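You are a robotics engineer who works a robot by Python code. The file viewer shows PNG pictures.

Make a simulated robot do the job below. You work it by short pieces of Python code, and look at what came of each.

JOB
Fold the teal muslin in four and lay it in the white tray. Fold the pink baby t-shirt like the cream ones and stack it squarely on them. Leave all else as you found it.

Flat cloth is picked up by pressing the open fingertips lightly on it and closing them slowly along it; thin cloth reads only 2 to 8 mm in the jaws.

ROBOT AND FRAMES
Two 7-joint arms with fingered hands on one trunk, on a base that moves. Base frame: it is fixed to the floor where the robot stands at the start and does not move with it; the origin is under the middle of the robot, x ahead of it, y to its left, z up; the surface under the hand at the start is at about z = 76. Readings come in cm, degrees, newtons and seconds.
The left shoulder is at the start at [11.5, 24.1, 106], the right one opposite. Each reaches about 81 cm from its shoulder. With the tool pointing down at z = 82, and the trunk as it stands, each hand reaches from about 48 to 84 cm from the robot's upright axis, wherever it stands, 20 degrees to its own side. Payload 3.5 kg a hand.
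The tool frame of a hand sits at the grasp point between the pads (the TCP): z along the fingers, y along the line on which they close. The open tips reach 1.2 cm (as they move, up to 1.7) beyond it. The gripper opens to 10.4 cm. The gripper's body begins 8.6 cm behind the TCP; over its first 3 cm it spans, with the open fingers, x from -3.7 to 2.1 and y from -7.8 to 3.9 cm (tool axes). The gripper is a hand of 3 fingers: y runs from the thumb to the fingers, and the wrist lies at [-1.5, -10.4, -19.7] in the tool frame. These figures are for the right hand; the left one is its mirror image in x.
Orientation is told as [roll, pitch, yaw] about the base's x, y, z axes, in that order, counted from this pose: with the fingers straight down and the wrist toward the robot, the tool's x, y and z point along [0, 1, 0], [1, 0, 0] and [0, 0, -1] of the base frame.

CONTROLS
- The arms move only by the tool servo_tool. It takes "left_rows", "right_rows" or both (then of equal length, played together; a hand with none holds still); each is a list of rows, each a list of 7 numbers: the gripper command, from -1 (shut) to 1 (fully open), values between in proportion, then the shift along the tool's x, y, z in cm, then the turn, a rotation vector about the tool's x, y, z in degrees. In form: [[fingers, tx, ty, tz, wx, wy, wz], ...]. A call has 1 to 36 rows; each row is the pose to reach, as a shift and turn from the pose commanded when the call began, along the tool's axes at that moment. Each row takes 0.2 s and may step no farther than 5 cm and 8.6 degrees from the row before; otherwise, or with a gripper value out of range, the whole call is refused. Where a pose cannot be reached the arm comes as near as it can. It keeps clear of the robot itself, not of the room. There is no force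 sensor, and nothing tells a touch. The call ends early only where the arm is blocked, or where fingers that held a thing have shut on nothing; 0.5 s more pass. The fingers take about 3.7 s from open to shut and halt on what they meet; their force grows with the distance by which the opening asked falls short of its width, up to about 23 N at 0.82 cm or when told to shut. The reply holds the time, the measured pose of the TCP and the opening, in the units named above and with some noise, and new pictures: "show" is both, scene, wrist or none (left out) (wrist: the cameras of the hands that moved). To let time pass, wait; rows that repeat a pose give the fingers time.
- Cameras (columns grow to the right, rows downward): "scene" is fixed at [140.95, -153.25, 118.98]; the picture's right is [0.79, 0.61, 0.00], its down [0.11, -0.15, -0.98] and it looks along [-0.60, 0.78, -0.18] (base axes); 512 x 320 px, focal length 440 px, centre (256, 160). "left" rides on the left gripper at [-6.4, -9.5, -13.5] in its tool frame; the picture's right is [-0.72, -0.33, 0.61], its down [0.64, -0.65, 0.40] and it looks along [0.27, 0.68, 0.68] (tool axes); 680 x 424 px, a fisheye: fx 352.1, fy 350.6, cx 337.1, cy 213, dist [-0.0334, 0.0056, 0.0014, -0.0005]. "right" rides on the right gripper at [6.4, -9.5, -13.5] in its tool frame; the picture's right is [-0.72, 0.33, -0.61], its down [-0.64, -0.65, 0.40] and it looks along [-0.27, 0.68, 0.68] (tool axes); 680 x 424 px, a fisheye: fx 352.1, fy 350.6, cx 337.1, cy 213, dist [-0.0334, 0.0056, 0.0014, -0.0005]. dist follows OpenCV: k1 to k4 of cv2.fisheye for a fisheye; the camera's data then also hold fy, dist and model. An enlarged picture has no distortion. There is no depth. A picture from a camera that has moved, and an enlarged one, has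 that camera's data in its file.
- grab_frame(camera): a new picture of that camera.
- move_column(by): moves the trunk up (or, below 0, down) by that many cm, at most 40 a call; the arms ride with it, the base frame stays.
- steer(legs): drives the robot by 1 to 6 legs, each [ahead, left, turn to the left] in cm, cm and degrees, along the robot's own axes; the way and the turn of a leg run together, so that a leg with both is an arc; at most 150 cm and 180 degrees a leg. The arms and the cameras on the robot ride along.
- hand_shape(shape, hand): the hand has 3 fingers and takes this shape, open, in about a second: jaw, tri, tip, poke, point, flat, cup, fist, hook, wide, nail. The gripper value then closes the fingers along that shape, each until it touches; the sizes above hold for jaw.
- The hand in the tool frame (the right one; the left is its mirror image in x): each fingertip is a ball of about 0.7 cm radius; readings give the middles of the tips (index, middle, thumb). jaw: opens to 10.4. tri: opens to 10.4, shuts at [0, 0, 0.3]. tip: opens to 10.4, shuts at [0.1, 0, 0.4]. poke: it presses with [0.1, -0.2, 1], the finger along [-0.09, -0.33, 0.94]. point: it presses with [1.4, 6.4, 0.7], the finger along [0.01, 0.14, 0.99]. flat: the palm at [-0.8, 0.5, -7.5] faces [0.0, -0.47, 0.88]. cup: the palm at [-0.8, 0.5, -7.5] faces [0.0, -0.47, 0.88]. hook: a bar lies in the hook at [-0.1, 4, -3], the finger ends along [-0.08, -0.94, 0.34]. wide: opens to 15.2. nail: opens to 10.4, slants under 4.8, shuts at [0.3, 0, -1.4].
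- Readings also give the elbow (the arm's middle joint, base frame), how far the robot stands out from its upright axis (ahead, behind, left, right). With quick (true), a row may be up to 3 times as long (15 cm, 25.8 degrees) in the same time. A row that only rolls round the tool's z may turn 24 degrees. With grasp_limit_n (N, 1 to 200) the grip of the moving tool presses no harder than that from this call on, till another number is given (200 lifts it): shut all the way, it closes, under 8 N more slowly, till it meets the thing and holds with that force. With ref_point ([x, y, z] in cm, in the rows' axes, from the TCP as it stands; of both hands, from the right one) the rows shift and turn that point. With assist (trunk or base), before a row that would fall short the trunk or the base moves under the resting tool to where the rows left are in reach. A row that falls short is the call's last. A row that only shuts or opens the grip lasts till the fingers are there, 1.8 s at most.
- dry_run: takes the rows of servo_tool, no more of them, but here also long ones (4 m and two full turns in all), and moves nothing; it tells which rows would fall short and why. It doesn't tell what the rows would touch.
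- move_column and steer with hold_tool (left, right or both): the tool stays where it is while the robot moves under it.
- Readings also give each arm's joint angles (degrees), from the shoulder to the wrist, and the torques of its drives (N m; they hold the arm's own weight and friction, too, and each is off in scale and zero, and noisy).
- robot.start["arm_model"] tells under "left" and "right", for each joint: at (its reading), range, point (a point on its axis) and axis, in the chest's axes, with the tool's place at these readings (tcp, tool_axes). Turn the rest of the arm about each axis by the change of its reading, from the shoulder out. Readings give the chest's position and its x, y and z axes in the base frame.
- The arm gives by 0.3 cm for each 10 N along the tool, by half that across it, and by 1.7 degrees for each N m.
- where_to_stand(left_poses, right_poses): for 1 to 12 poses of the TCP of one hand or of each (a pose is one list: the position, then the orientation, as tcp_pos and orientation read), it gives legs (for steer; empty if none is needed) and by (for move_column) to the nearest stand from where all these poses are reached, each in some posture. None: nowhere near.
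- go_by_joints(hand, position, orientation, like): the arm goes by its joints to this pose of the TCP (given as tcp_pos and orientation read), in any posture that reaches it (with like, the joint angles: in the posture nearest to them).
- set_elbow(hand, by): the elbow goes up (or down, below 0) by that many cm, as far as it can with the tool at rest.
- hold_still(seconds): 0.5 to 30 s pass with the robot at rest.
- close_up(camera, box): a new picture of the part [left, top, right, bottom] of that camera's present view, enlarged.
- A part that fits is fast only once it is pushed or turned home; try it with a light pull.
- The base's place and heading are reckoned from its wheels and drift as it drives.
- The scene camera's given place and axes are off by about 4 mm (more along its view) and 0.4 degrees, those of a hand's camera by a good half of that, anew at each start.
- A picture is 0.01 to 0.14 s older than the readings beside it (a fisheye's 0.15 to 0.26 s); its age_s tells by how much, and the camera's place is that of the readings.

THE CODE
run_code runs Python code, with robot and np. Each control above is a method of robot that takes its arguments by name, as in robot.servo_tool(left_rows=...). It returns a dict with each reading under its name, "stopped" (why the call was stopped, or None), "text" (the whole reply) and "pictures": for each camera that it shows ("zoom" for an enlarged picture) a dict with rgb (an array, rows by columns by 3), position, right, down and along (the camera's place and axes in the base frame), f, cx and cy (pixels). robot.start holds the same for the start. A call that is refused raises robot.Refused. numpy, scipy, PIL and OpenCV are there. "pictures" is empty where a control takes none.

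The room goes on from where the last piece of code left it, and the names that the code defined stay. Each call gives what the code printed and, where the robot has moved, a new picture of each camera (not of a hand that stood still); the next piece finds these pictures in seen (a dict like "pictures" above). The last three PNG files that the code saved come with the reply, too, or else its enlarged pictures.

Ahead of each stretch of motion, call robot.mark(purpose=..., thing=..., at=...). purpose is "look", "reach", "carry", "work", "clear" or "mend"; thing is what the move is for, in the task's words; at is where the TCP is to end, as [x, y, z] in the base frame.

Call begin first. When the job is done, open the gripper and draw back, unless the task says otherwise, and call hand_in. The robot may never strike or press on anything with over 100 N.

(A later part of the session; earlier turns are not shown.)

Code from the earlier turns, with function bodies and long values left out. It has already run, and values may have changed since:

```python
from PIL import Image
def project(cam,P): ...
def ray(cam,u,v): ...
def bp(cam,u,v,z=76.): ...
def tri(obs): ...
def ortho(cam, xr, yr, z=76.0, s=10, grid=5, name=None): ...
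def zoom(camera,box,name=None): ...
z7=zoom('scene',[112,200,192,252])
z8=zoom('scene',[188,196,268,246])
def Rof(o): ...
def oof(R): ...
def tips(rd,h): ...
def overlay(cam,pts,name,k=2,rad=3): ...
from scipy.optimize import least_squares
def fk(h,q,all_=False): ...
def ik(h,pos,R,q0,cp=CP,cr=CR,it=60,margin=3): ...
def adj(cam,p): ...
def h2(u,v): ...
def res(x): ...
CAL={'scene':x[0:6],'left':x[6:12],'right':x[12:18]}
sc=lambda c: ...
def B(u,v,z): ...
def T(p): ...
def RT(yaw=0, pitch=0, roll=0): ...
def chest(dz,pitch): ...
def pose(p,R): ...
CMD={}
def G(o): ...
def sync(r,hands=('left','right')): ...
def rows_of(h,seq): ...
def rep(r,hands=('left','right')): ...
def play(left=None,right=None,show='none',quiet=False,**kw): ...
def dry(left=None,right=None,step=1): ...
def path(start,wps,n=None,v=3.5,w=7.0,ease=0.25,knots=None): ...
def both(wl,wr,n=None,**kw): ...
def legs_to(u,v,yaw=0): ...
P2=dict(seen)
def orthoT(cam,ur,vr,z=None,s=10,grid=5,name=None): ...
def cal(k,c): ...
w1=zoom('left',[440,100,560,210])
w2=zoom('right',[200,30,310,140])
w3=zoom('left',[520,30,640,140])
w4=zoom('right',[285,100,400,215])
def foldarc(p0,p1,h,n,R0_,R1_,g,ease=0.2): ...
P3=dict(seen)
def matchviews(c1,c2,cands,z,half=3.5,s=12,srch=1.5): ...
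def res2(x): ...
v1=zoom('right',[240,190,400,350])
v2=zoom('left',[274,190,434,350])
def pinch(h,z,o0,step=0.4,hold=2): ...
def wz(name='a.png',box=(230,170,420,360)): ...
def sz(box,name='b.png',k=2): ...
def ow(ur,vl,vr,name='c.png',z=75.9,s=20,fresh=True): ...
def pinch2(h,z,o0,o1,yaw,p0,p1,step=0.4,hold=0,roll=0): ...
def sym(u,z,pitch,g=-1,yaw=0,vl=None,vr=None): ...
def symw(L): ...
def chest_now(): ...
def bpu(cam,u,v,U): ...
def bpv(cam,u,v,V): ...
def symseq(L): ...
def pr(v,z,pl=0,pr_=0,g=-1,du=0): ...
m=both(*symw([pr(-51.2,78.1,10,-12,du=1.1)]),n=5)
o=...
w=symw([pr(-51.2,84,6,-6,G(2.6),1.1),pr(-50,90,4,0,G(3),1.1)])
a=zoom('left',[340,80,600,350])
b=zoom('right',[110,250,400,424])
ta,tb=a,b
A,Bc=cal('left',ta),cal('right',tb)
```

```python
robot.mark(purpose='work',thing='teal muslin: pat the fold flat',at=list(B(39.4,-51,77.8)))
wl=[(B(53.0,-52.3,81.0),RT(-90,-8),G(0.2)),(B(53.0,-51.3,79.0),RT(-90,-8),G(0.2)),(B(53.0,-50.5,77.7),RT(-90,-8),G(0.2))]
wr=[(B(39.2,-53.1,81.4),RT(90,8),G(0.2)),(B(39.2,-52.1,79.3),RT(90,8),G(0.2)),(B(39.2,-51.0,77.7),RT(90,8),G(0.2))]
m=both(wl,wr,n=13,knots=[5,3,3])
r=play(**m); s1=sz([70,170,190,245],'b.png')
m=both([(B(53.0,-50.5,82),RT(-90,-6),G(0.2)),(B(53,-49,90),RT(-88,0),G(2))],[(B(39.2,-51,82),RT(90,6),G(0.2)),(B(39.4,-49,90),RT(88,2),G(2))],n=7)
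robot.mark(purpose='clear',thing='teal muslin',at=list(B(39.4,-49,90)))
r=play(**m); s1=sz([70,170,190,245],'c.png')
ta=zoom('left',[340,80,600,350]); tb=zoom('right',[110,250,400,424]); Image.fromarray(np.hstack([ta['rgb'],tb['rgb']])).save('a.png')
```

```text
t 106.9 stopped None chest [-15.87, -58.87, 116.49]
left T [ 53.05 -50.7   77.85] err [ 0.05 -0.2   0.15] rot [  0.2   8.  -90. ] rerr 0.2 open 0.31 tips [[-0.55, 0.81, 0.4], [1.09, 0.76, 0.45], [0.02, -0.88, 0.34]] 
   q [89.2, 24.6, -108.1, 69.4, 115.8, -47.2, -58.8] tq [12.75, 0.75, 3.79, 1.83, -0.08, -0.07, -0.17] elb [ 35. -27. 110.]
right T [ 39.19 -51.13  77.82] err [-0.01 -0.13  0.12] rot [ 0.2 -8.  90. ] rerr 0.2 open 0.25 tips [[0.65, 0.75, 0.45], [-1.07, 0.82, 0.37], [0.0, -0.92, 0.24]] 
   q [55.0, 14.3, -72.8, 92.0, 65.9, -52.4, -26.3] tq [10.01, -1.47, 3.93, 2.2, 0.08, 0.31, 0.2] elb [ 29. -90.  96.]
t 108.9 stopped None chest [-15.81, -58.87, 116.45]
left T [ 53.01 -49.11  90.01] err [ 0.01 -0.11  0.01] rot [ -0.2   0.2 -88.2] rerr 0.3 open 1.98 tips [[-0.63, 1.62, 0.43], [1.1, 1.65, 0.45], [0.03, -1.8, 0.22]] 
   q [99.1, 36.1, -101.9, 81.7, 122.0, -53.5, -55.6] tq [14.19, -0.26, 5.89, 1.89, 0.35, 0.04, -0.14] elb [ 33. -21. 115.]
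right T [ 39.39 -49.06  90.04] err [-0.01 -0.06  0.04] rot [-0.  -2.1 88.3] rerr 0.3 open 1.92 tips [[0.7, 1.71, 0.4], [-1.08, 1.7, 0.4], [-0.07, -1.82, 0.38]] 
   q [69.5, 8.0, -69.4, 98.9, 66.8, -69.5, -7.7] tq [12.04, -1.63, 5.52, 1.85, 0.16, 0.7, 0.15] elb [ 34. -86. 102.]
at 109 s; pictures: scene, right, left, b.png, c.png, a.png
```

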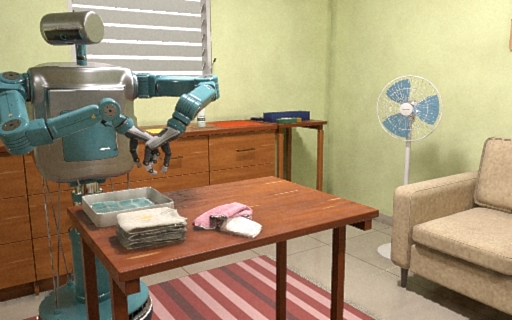

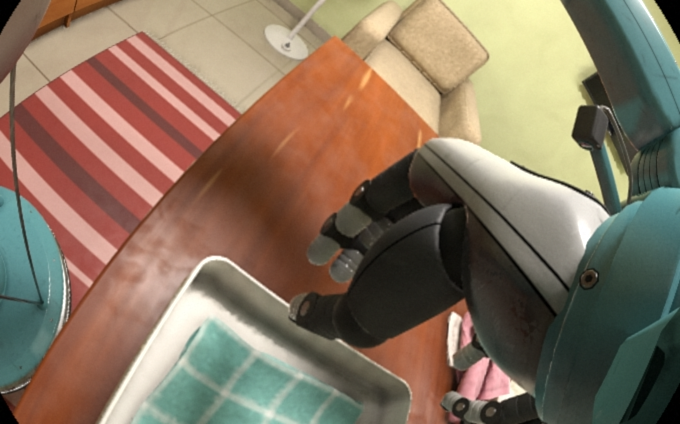

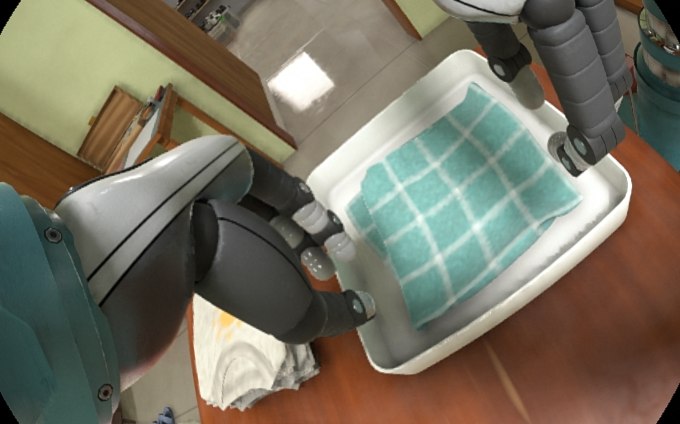

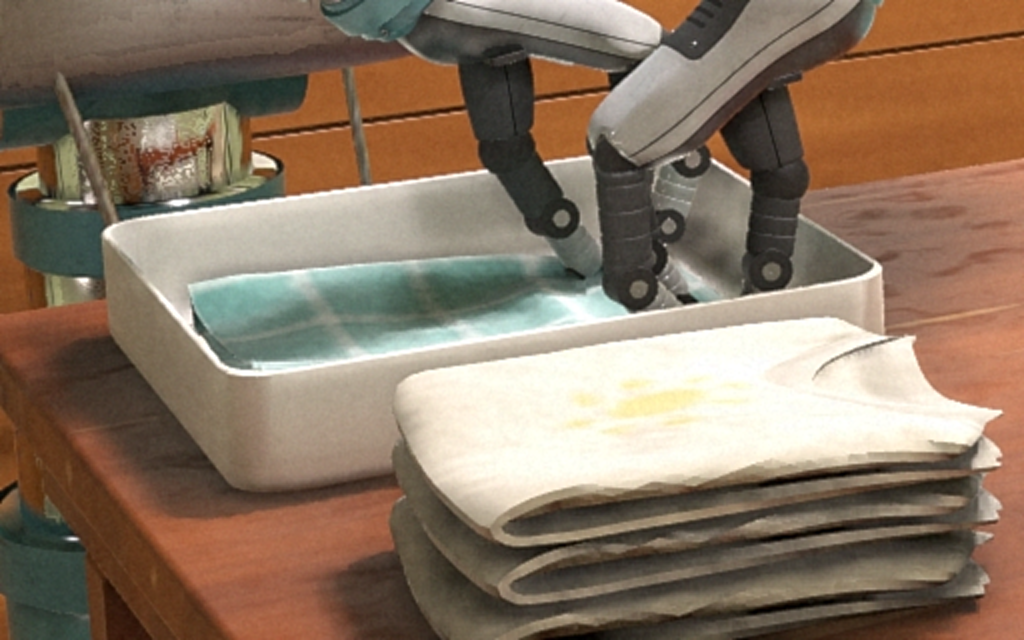

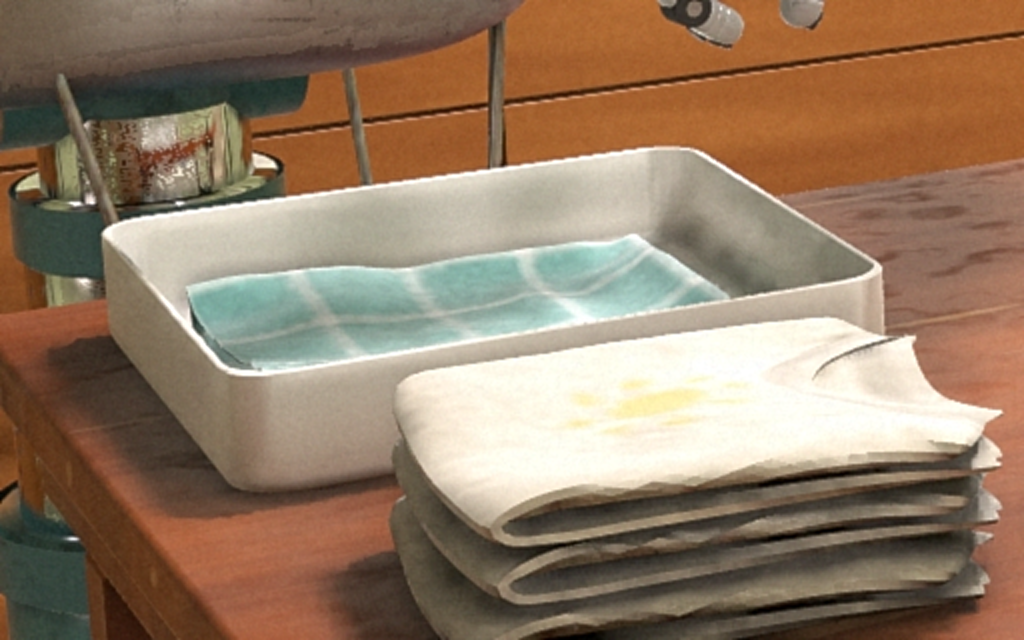

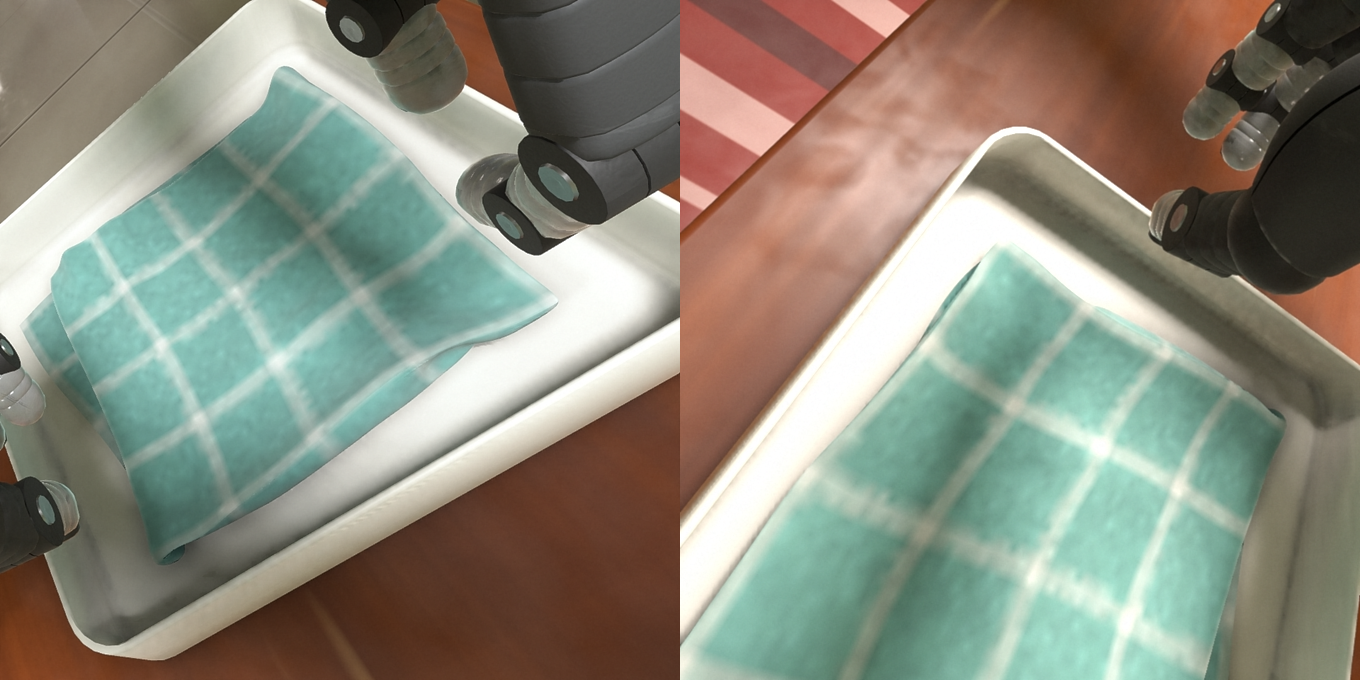

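```python
W1,W2,W3,W4=cal('left',w1),cal('right',w2),cal('left',w3),cal('right',w4); Z8=sc(z8); Z7=sc(z7)
for n,p,q in [('far hem',(247,195),(579,320)),('pleat tip',(398,238),(530,466)),('near tip',(497,175),(618,568)),('near corner',(566,248),(540,623)),('near b',(453,189),(597,520)),('sl1',(278,567),(128,325)),('sl2',(429,413),(346,493)),('far sl a',(45,335),(408,160)),('far sl b',(88,202),(560,236))]:
    X,e=tri([(W1,*p),(W2,*q)]); print(n,T(X).round(1),e,(project(Z8,X)*2).round())
for n,p,q in [('neck near',(163,1177-680),(845-680,892-680)),('neck far',(63,1130-680),(952-680,779-680)),('sun',(270,1027-680),(1134-680,1058-680)),('shoulder near',(228,1176-680),(855-680,1000-680))]:
    X,e=tri([(W3,*p),(W4,*q)]); print(n,T(X).round(1),e,(project(Z7,X)*2).round())
orthoT(W3,(60,88),(-74,-46),z=81.3,s=20,grid=2,name='a.png')
a=orthoT(W1,(64,92),(-50,-22),z=78,s=20,grid=2); b=orthoT(W2,(64,92),(-50,-22),z=78,s=20,grid=2); Image.fromarray(np.hstack([a,b])).save('b.png')
s1=sz([190,197,250,235],'c.png')
```

```text
far hem [ 79.7 -38.7  80. ] [0.06 0.06] [493. 276.]
pleat tip [ 74.4 -41.2  77.7] [0.16 0.16] [288. 328.]
near tip [ 74.7 -45.7  76.8] [0.07 0.07] [112. 408.]
near corner [ 70.6 -45.   75.7] [0.02 0.02] [ 64. 395.]
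near b [ 74.9 -44.   77.6] [0.02 0.02] [182. 362.]
sl1 [ 67.2 -29.1  75.8] [0.1 0.1] [585. 237.]
sl2 [ 68.6 -37.3  75.6] [0.08 0.08] [324. 319.]
far sl a [ 84.2 -29.5  76.6] [0.16 0.16] [949. 399.]
far sl b [ 88.8 -35.2  76.6] [0.12 0.12] [845. 511.]
neck near [ 68.3 -48.7  80.7] [0.05 0.05] [830. 134.]
neck far [ 76.8 -49.1  80.1] [0.22 0.22] [963. 255.]
sun [ 71.6 -58.7  81.3] [0.01 0.01] [469. 218.]
shoulder near [ 66.2 -50.8  79.8] [0.09 0.09] [713. 162.]
at 109 s; pictures: a.png, b.png, c.png
```

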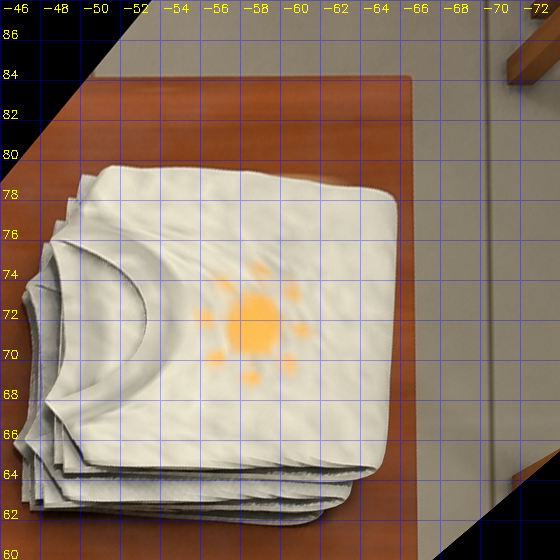

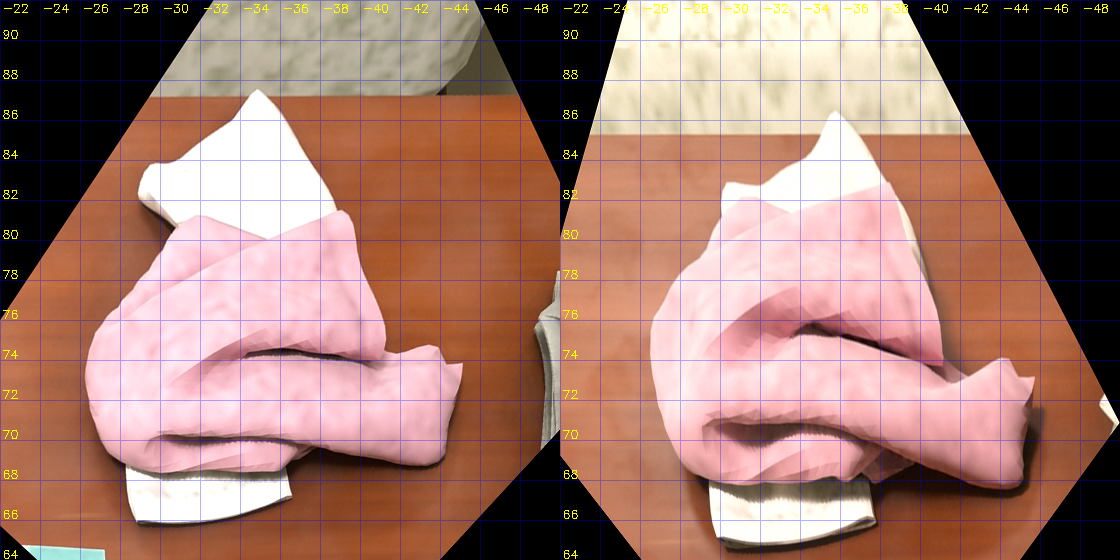

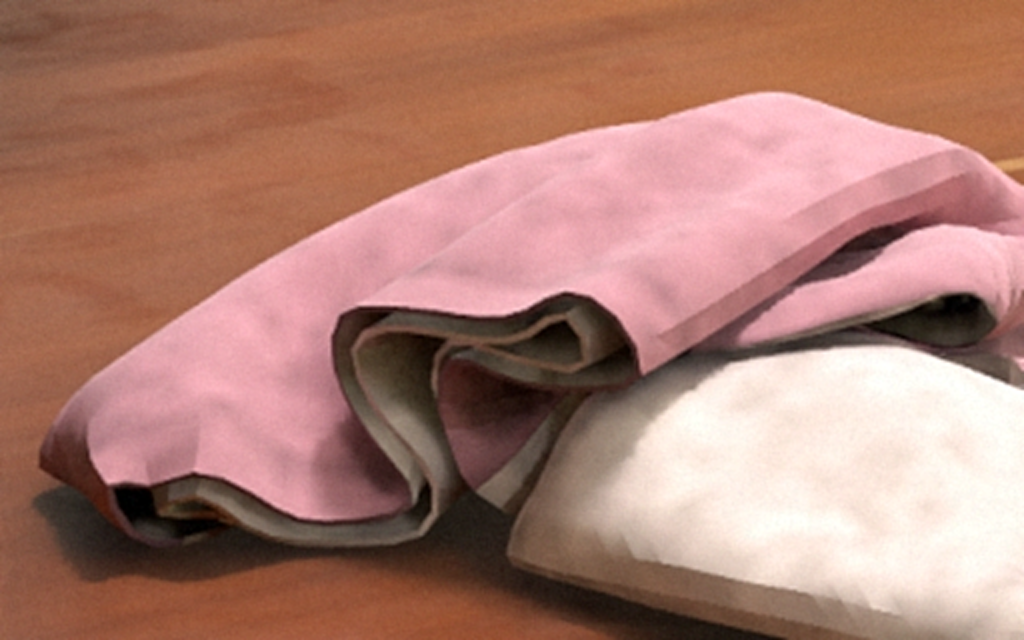

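```python
robot.mark(purpose='reach',thing='hem corner of the pink baby t-shirt',at=list(B(73.5,-44,77.2)))
wl=[(B(53,-40,95),RT(-55,5),G(3)),(B(52,-27,99),RT(-15,10),G(3.4))]
wr=[(B(47,-62,95),RT(50,5),G(3)),(B(60,-76,95),RT(10,8),G(4))]
m=both(wl,wr); d=dry(**m)
if 'every row' in d['text']:
    r=play(**m)
    x1=zoom('right',[120,40,320,240]); x2=zoom('left',[330,100,530,300]); Image.fromarray(np.hstack([x1['rgb'],x2['rgb']])).save('a.png')
```

```text
every row is in reach
left fingertips at the last pose, as now bent (base frame): [[40.9, -44.5, 98.9], [41.8, -43.1, 98.9], [38.4, -42.1, 98.4]]
right fingertips at the last pose, as now bent (base frame): [[32.5, -91.6, 94.8], [32.2, -93.2, 94.8], [29.0, -91.6, 94.4]]
t 113.0 stopped None chest [-15.83, -58.86, 116.54]
left T [ 52.02 -27.06  98.99] err [ 0.02 -0.06 -0.01] rot [  0.1 -10.1 -14.9] rerr 0.2 open 3.25 tips [[-0.57, 2.29, 0.45], [1.06, 2.45, 0.35], [-0.02, -2.39, 0.38]] 
   q [121.1, 79.0, -113.6, 117.0, 69.0, -43.9, 33.1] tq [7.58, -4.01, 6.21, 1.86, -0.34, 0.47, -0.18] elb [ 15.  -8. 118.]
right T [ 60.03 -76.06  95.01] err [ 0.03 -0.06  0.01] rot [ 0.1 -7.8 10.1] rerr 0.3 open 3.88 tips [[0.63, 2.68, 0.37], [-1.12, 2.77, 0.37], [-0.05, -2.76, 0.33]] 
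   q [67.7, 34.3, -52.7, 102.3, 36.5, -78.2, 42.2] tq [13.31, 1.19, 5.7, 1.83, -0.38, 0.56, 0.22] elb [  30. -100.  104.]
at 113 s; pictures: scene, right, left, a.png
```

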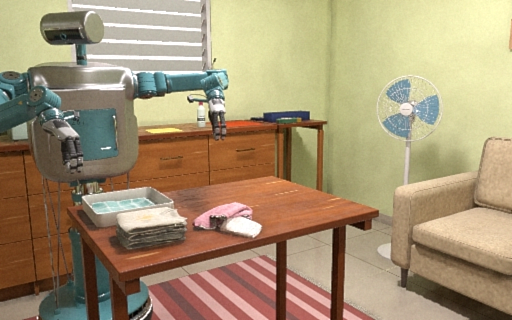

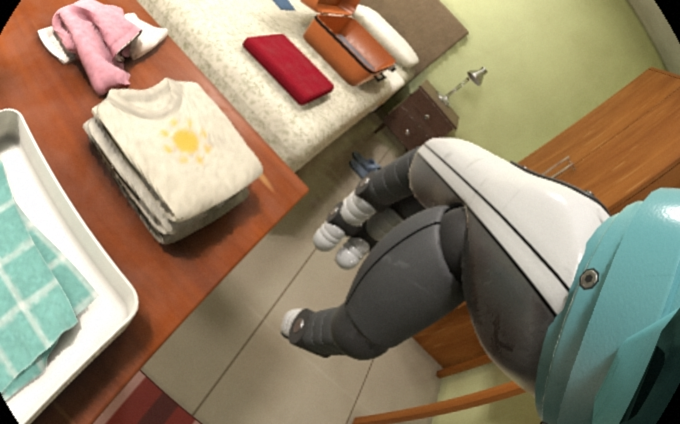

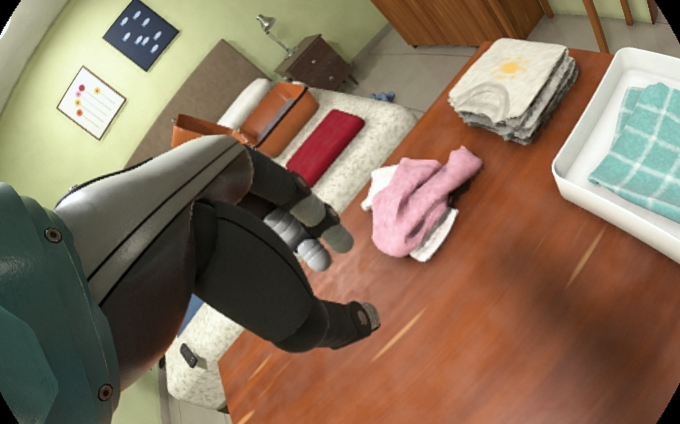

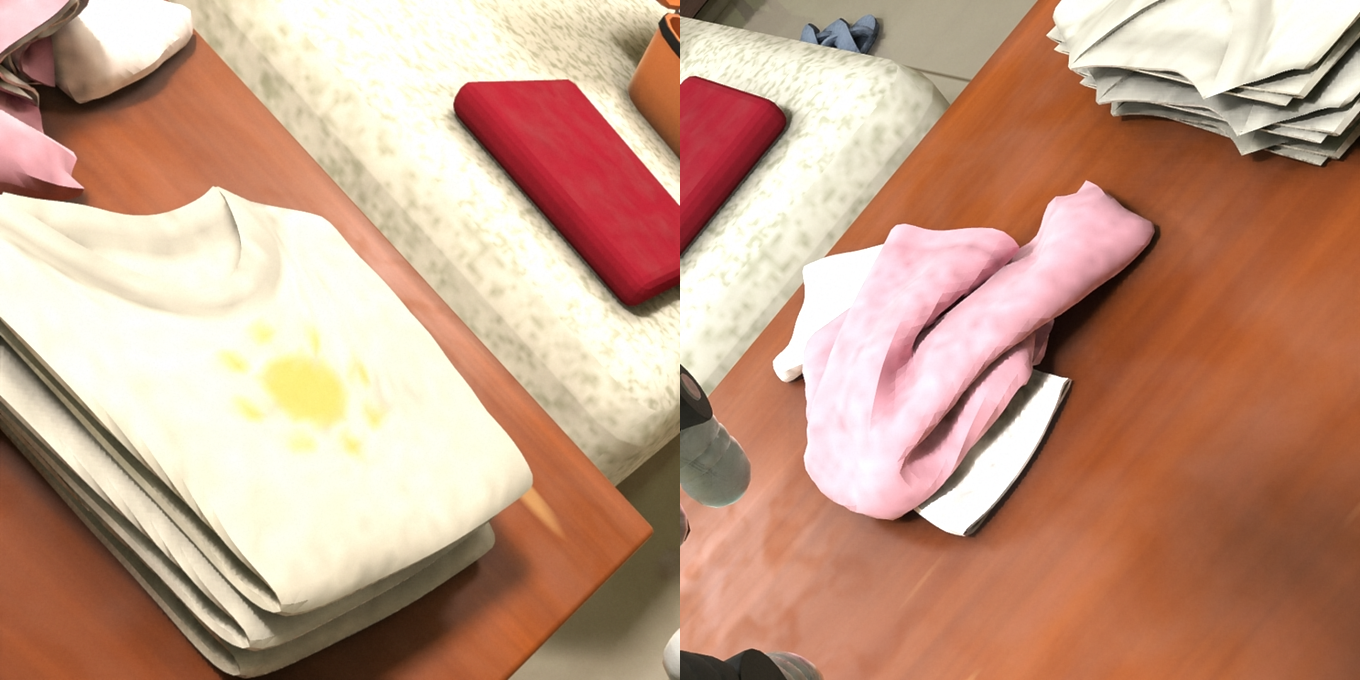

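```python
P4=dict(seen)
x3=zoom('right',[40,0,170,100]); x4=zoom('right',[0,160,150,410]); Image.fromarray(np.hstack([x3['rgb'],x4['rgb']])).save('a.png')
def fl_(c,k): return orthoT(cal(k,c),(-40,200),(-240,0),z=0,s=2.2,grid=20)
Image.fromarray(np.vstack([np.hstack([fl_(P4['right'],'right'),fl_(P4['left'],'left')]),np.hstack([fl_(P2['right'],'right'),fl_(P2['left'],'left')])])).save('b.png')
```

```text
at 113 s; pictures: a.png, b.png
```

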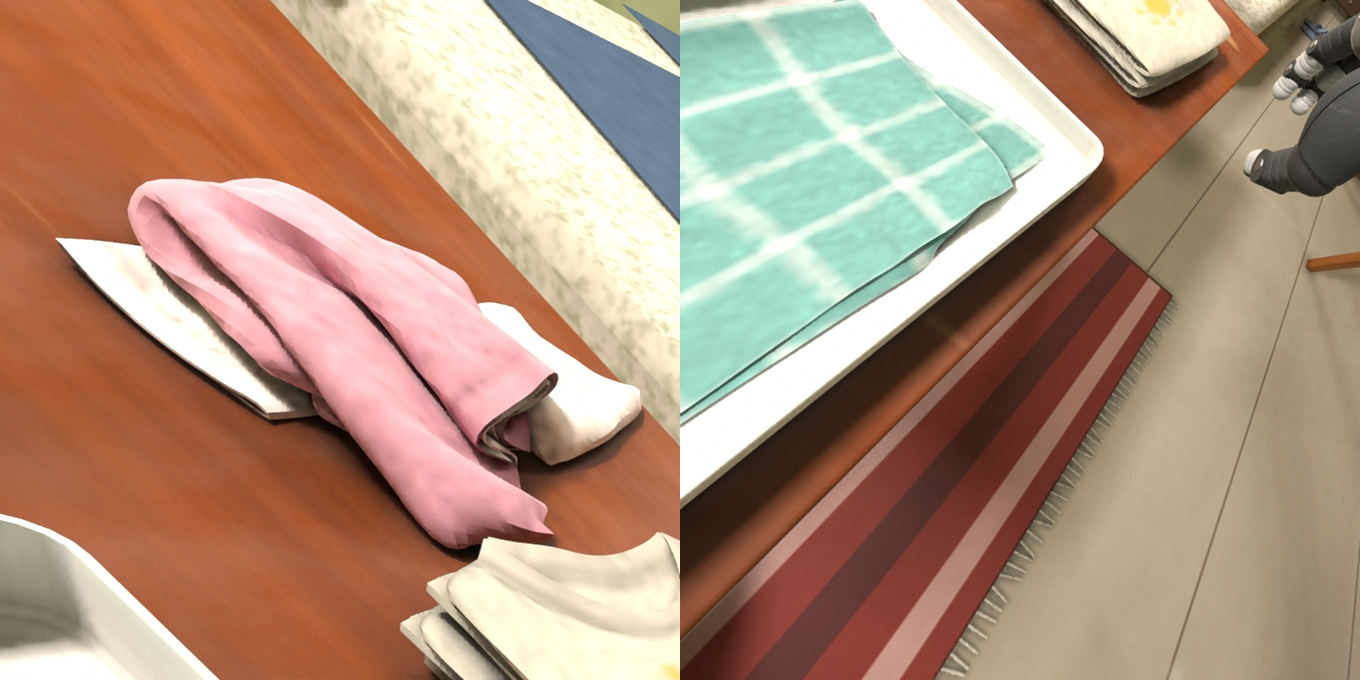

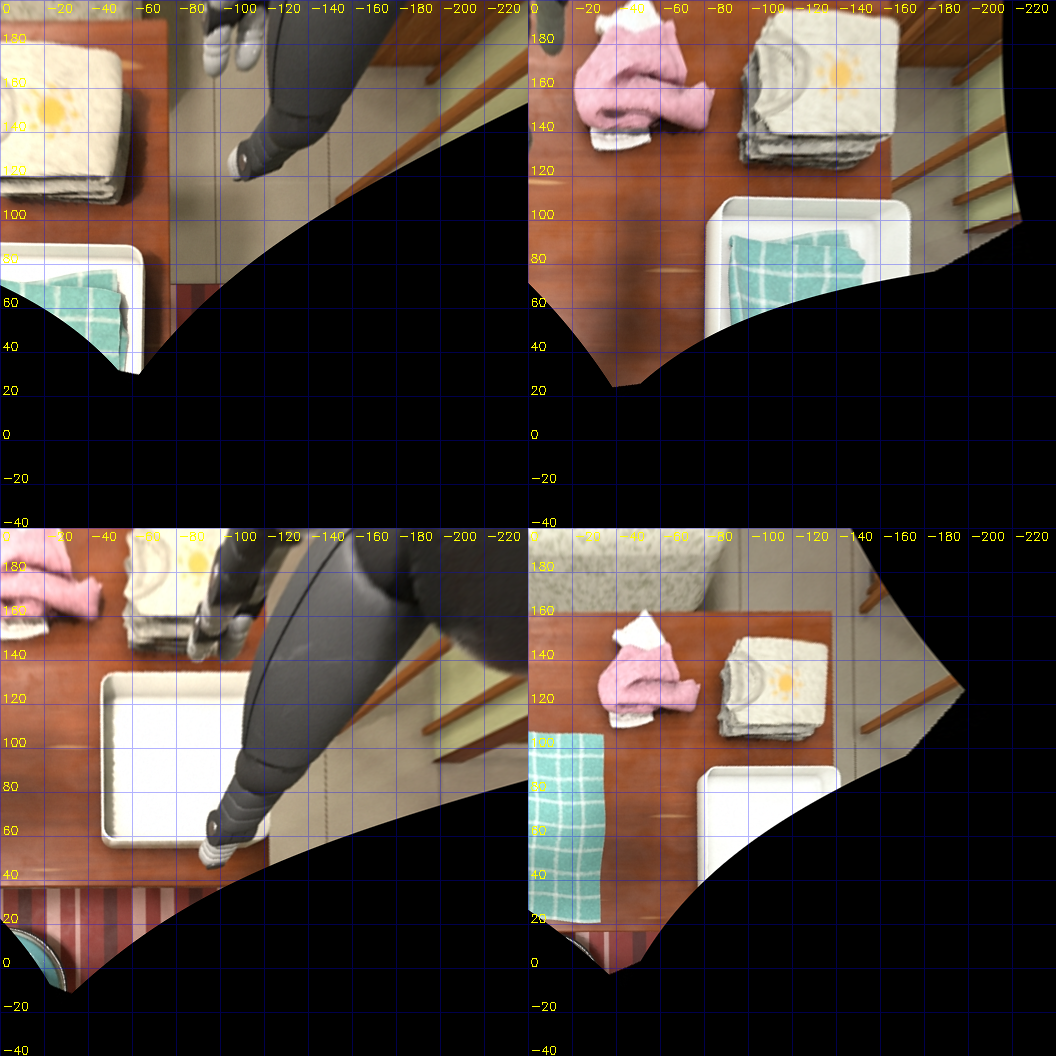

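```python
lg=legs_to(4,-26); print(lg)
r=robot.steer(legs=lg); sync(r); rep(r); print(r['robot x, y, heading'], T(r['robot x, y, heading'][:2]+[0]))
```

```text
[[4.6984484944683285, 34.48859300854591, -0.10000000000000142]]
t 115.6 stopped None chest [0.77, -27.44, 116.54]
left T [57.22  7.79 98.95] err [0. 0. 0.] rot [  0.1 -10.1 -15.3] rerr 0.0 open 3.25 tips [[-0.57, 2.29, 0.45], [1.06, 2.45, 0.35], [-0.02, -2.39, 0.38]] 
   q [121.1, 78.9, -113.6, 117.0, 69.0, -43.9, 33.0] tq [8.03, -3.94, 6.1, 1.44, -0.26, 0.53, -0.14] elb [ 21.  28. 118.]
right T [ 64.86 -41.28  94.99] err [0. 0. 0.] rot [ 0.1 -7.8  9.7] rerr 0.0 open 3.88 tips [[0.63, 2.68, 0.37], [-1.12, 2.77, 0.37], [-0.05, -2.76, 0.33]] 
   q [67.7, 34.4, -52.7, 102.5, 36.5, -78.2, 42.2] tq [13.14, 1.28, 5.52, 1.41, -0.37, 0.49, 0.22] elb [ 35. -65. 104.]
[-4.59, -25.36, -20.3] [  4.27175093 -25.41554335   0.        ]
at 116 s; pictures: scene, right, left
```

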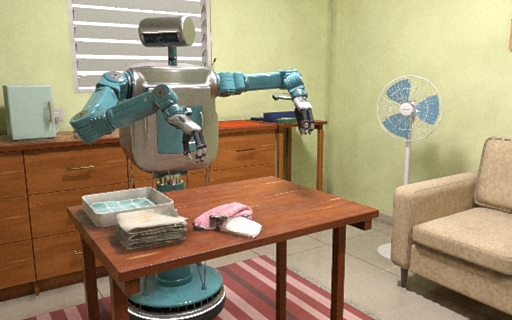

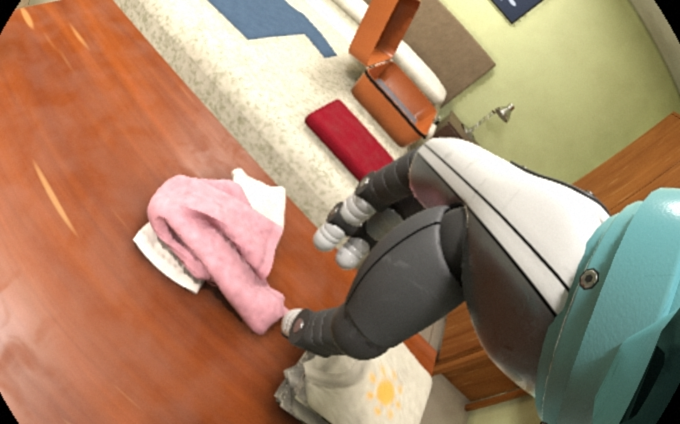

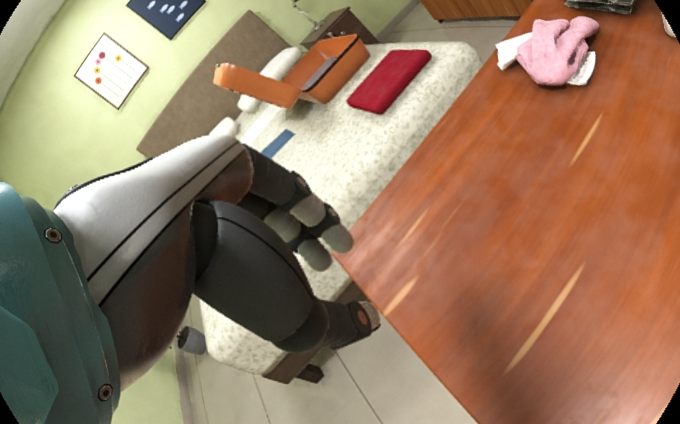

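```python
sol=least_squares(lambda x:np.r_[res2(x),(x[12]-75.95)/0.03],np.r_[CAL['left'],CAL['right'],75.9,0,0,0],loss='soft_l1',f_scale=2); x=sol.x; print(sol.cost,x.round(2))
CAL['left'],CAL['right']=x[:6],x[6:12]; ZT=75.85
P5=dict(seen)
x5=zoom('right',[125,160,305,345]); x6=zoom('left',[490,5,610,100]); Image.fromarray(np.hstack([x5['rgb'],x6['rgb']])).save('a.png')
orthoT(cal('right',x5),(64,92),(-52,-22),z=76.3,s=24,grid=2,name='b.png')
```

```text
305.3020375454307 [-0.95 -1.76  0.67 -0.17  0.33  0.2   1.82 -1.81  0.53 -0.11 -0.39 -0.09
 76.46 -0.18 -0.58  0.11]
at 116 s; pictures: a.png, b.png
```

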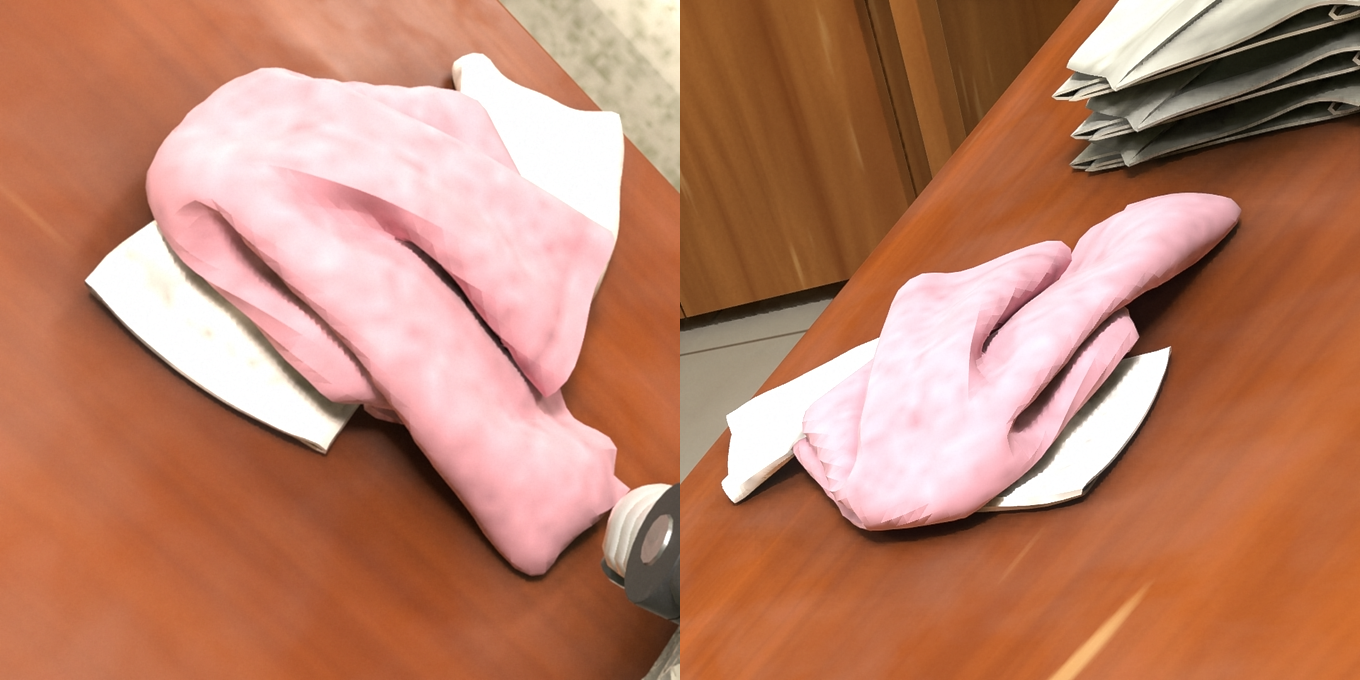

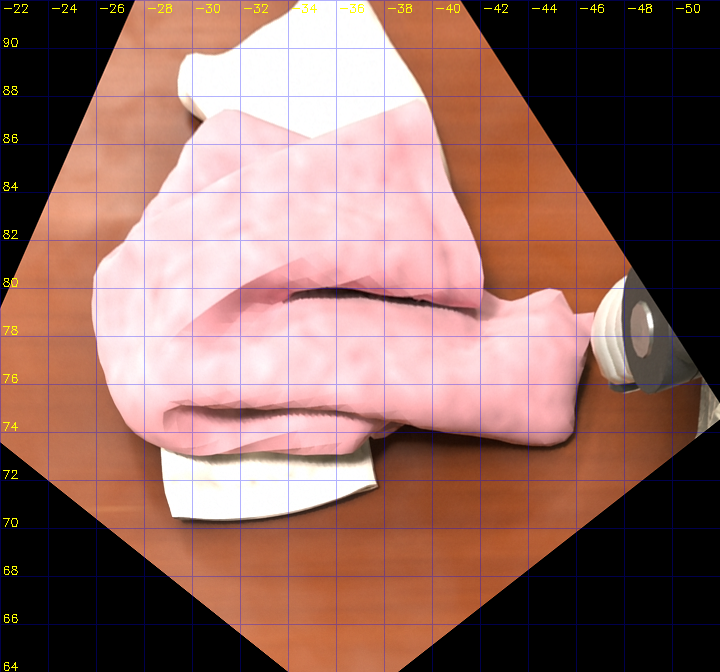

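```python
v1=dict(v1); v2=dict(v2)
for k in ('position','right','down','along'): v1[k]=P3['right'][k]; v2[k]=P3['left'][k]
sol=least_squares(lambda x:np.r_[res2(x),(x[12]-75.95)/0.06],np.r_[np.zeros(12),75.9,0,0,0],loss='soft_l1',f_scale=2); x=sol.x; print(sol.cost,x.round(2))
CAL['left'],CAL['right']=x[:6],x[6:12]
orthoT(cal('right',x5),(64,92),(-52,-22),z=76.3,s=24,grid=2,name='b.png')
X5,X6=cal('right',x5),cal('left',x6)
for n,p,q in [('sl1',(86,282),(1083-680,492)),('sl2',(326,449),(1170-680,348)),('far sl b',(620,115),(727-680,417))]:
    X,e=tri([(X5,*p),(X6,*q)]); print(n,T(X).round(1),e)
for n,p,z in [('tip',(628,490),76.8),('b',(610,440),77.6),('corner',(535,574),76.3)]: print(n,T(bp(X5,*p,z)).round(1))
```

```text
48.98559100442765 [ 2.000e-01  4.000e-02 -2.900e-01 -2.300e-01  2.400e-01  3.500e-01
  3.900e-01 -1.900e-01 -5.300e-01 -3.000e-02 -3.600e-01 -1.000e-02
  7.585e+01  2.000e-02  6.000e-02  1.600e-01]
sl1 [ 67.8 -29.6  76.3] [0.08 0.08]
sl2 [ 69.3 -37.7  75.9] [0.06 0.06]
far sl b [ 89.9 -35.9  76.5] [0.17 0.17]
tip [ 75.6 -46.3  76.8]
b [ 76.  -44.4  77.6]
corner [ 71.1 -45.4  76.3]
at 116 s; pictures: b.png
```

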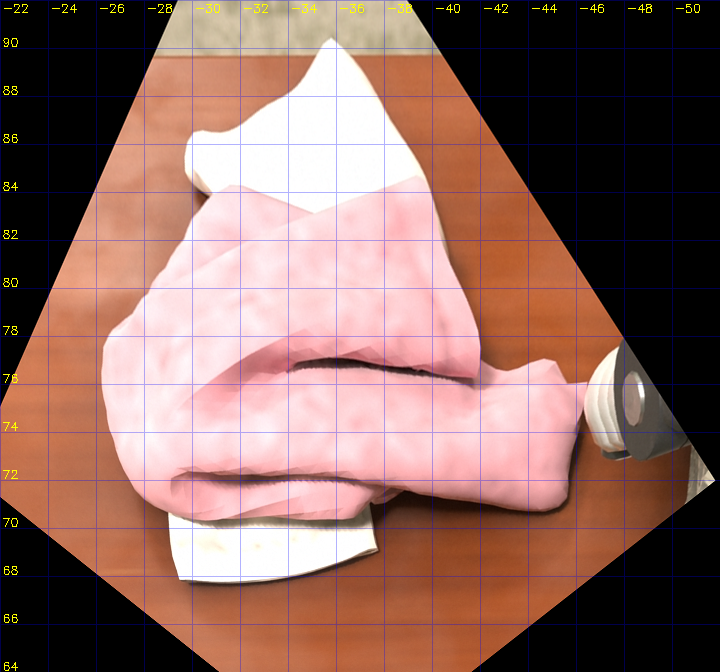

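```python
wr=[(B(74.8,-44.2,83),RT(0,-1),G(3.2)),(B(74.8,-44.2,77.1),RT(0,-2),G(3.2))]
seq=path(CMD['right'],wr,n=12,knots=[2,1.3]); d=dry(right=seq)
if 'every row' in d['text']:
    r=play(right=seq); x1=zoom('right',[210,150,400,340],'a.png'); s1=sz([175,190,245,234],'b.png')
```

```text
every row is in reach
right fingertips at the last pose, as now bent (base frame): [[58.1, -67.3, 76.6], [57.5, -68.9, 76.6], [52.8, -66.0, 76.9]]
t 118.4 stopped None chest [0.76, -27.42, 116.55]
right T [ 74.78 -44.2   77.22] err [-0.02 -0.    0.12] rot [ 0.   2.2 -0. ] rerr 0.2 open 3.29 tips [[0.55, 2.29, 0.29], [-1.08, 2.29, 0.42], [-0.02, -2.32, 0.3]] 
   q [69.3, 10.7, -54.7, 38.1, 35.2, -50.8, 26.3] tq [14.73, -0.02, 2.86, 1.98, -0.01, 0.22, 0.17] elb [ 39. -53. 103.]
at 118 s; pictures: scene, right, a.png, b.png
```

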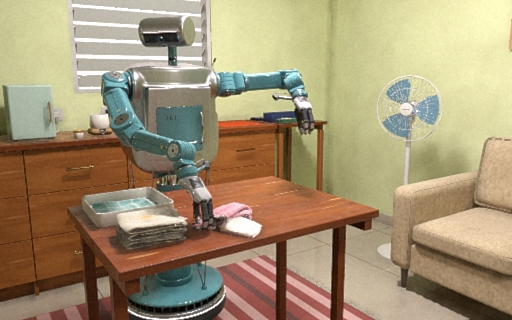

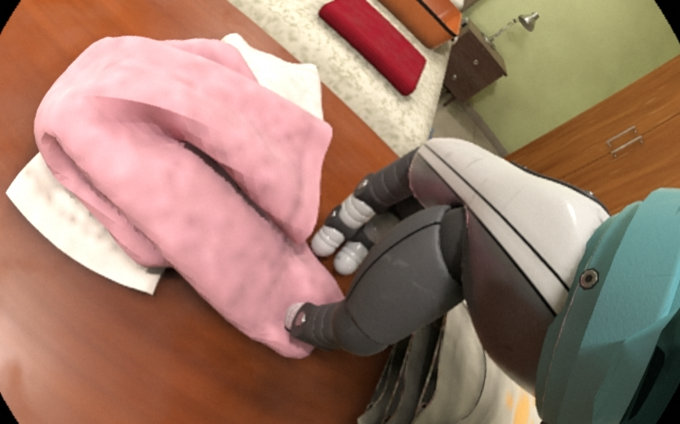

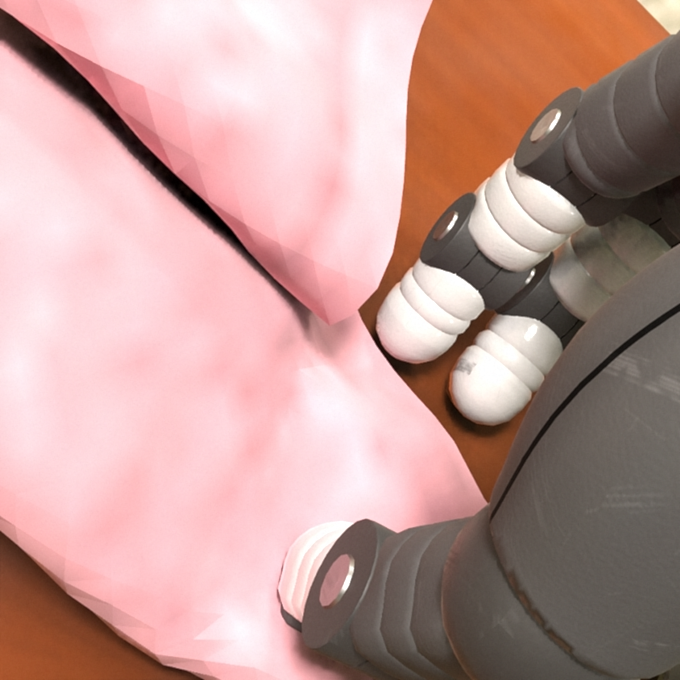

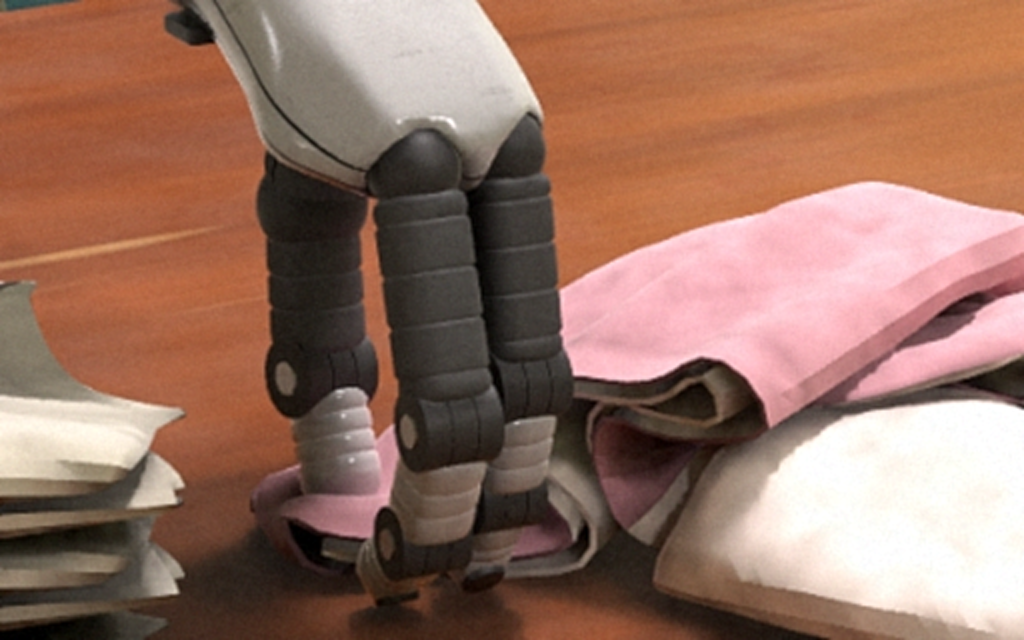

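```python
robot.mark(purpose='work',thing='pink baby t-shirt: open out the heap',at=list(B(45,-20,80)))
r=play(right=pinch2('right',76.95,3.2,0,0,-1,3,hold=2)); x1=zoom('right',[210,150,400,340],'a.png'); s1=sz([175,190,245,234],'b.png')
```

```text
t 120.8 stopped None chest [0.75, -27.41, 116.55]
right T [ 74.82 -44.17  77.09] err [0.02 0.03 0.14] rot [ 0.1 -3.  -0. ] rerr 0.1 open 0.84 tips [[0.5, 0.97, 0.34], [-1.13, 1.07, 0.26], [0.24, -0.5, 0.02]] 
   q [65.4, 14.4, -55.3, 47.3, 29.4, -48.5, 33.1] tq [14.05, 1.31, 3.23, 1.65, -0.19, 0.16, 0.14] elb [ 37. -55. 101.]
at 121 s; pictures: scene, right, a.png, b.png
```

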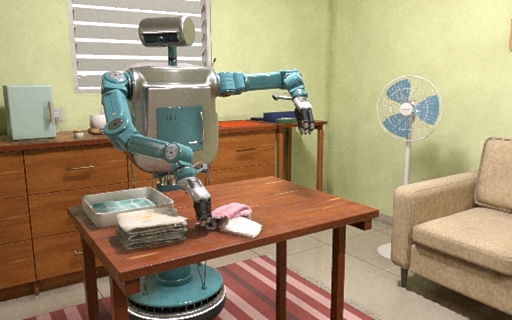

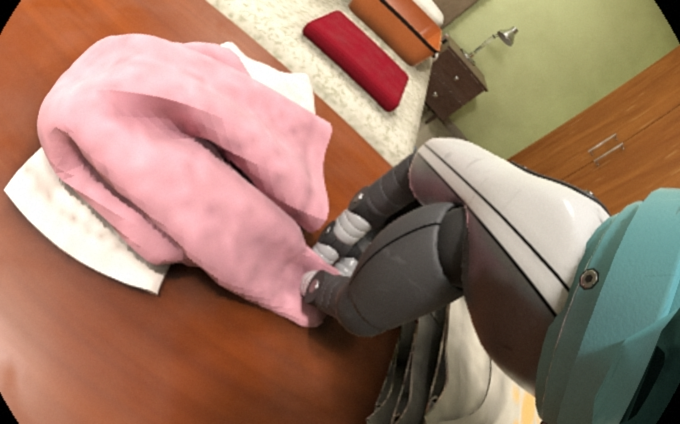

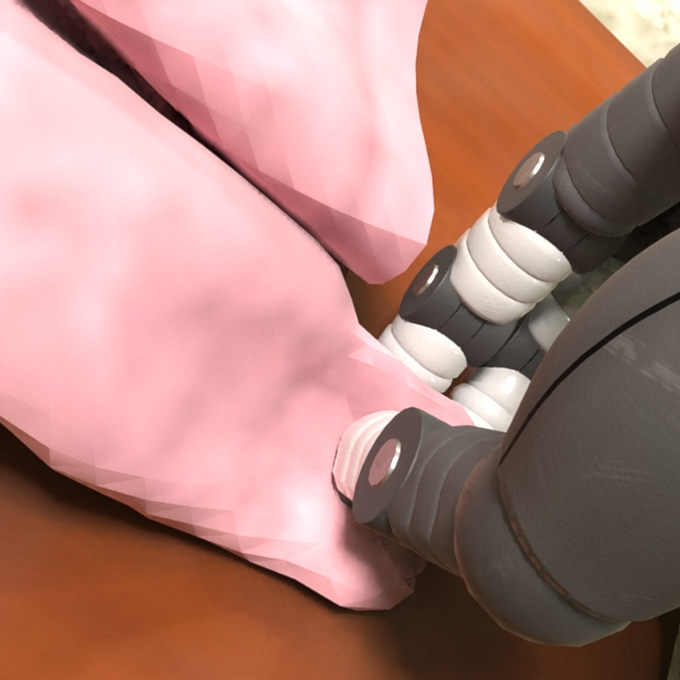

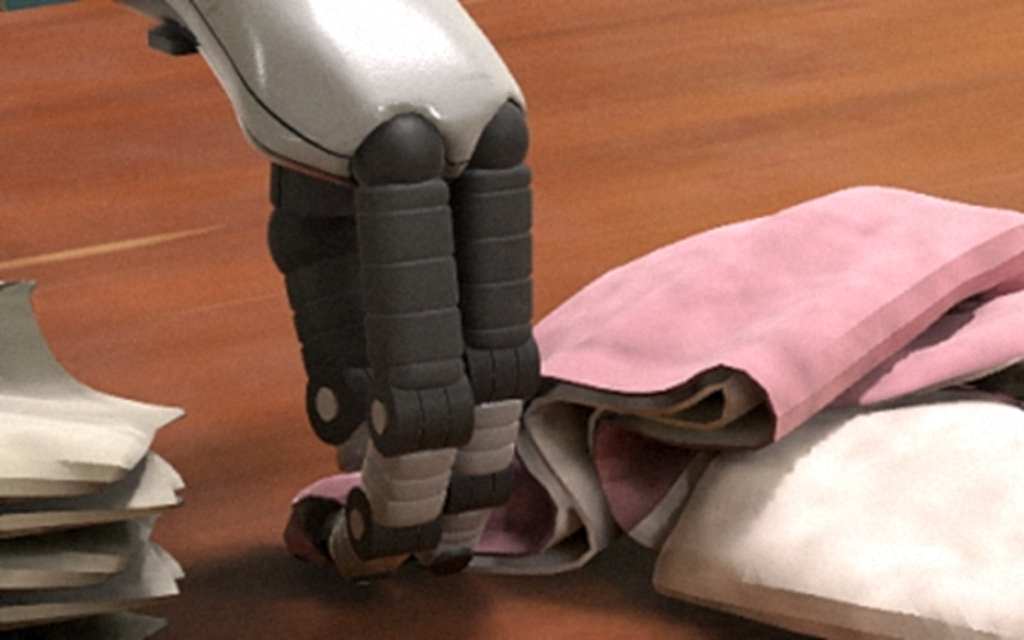

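```python
wr=[(B(73.5,-42.5,84),RT(0,5),-1),(B(66,-31,97),RT(8,14),-1)]
r=play(right=path(CMD['right'],wr,v=2.2)); s1=sz([150,110,310,245],'b.png')
x1=zoom('left',[400,0,620,200],'a.png')
```

```text
t 125.0 stopped None chest [0.8, -27.43, 116.5]
right T [ 66.   -31.    96.98] err [ 0.    0.   -0.02] rot [  0.  -13.8   8.1] rerr 0.2 open 0.68 tips [[0.84, 0.94, 0.4], [-1.19, 0.9, 0.31], [0.29, -0.49, 0.1]] 
   q [71.2, 18.7, -57.7, 97.7, 23.1, -82.6, 51.1] tq [14.81, 0.05, 5.25, 1.94, -0.39, 0.68, 0.25] elb [ 38. -57. 104.]
at 126 s; pictures: scene, right, b.png, a.png
```

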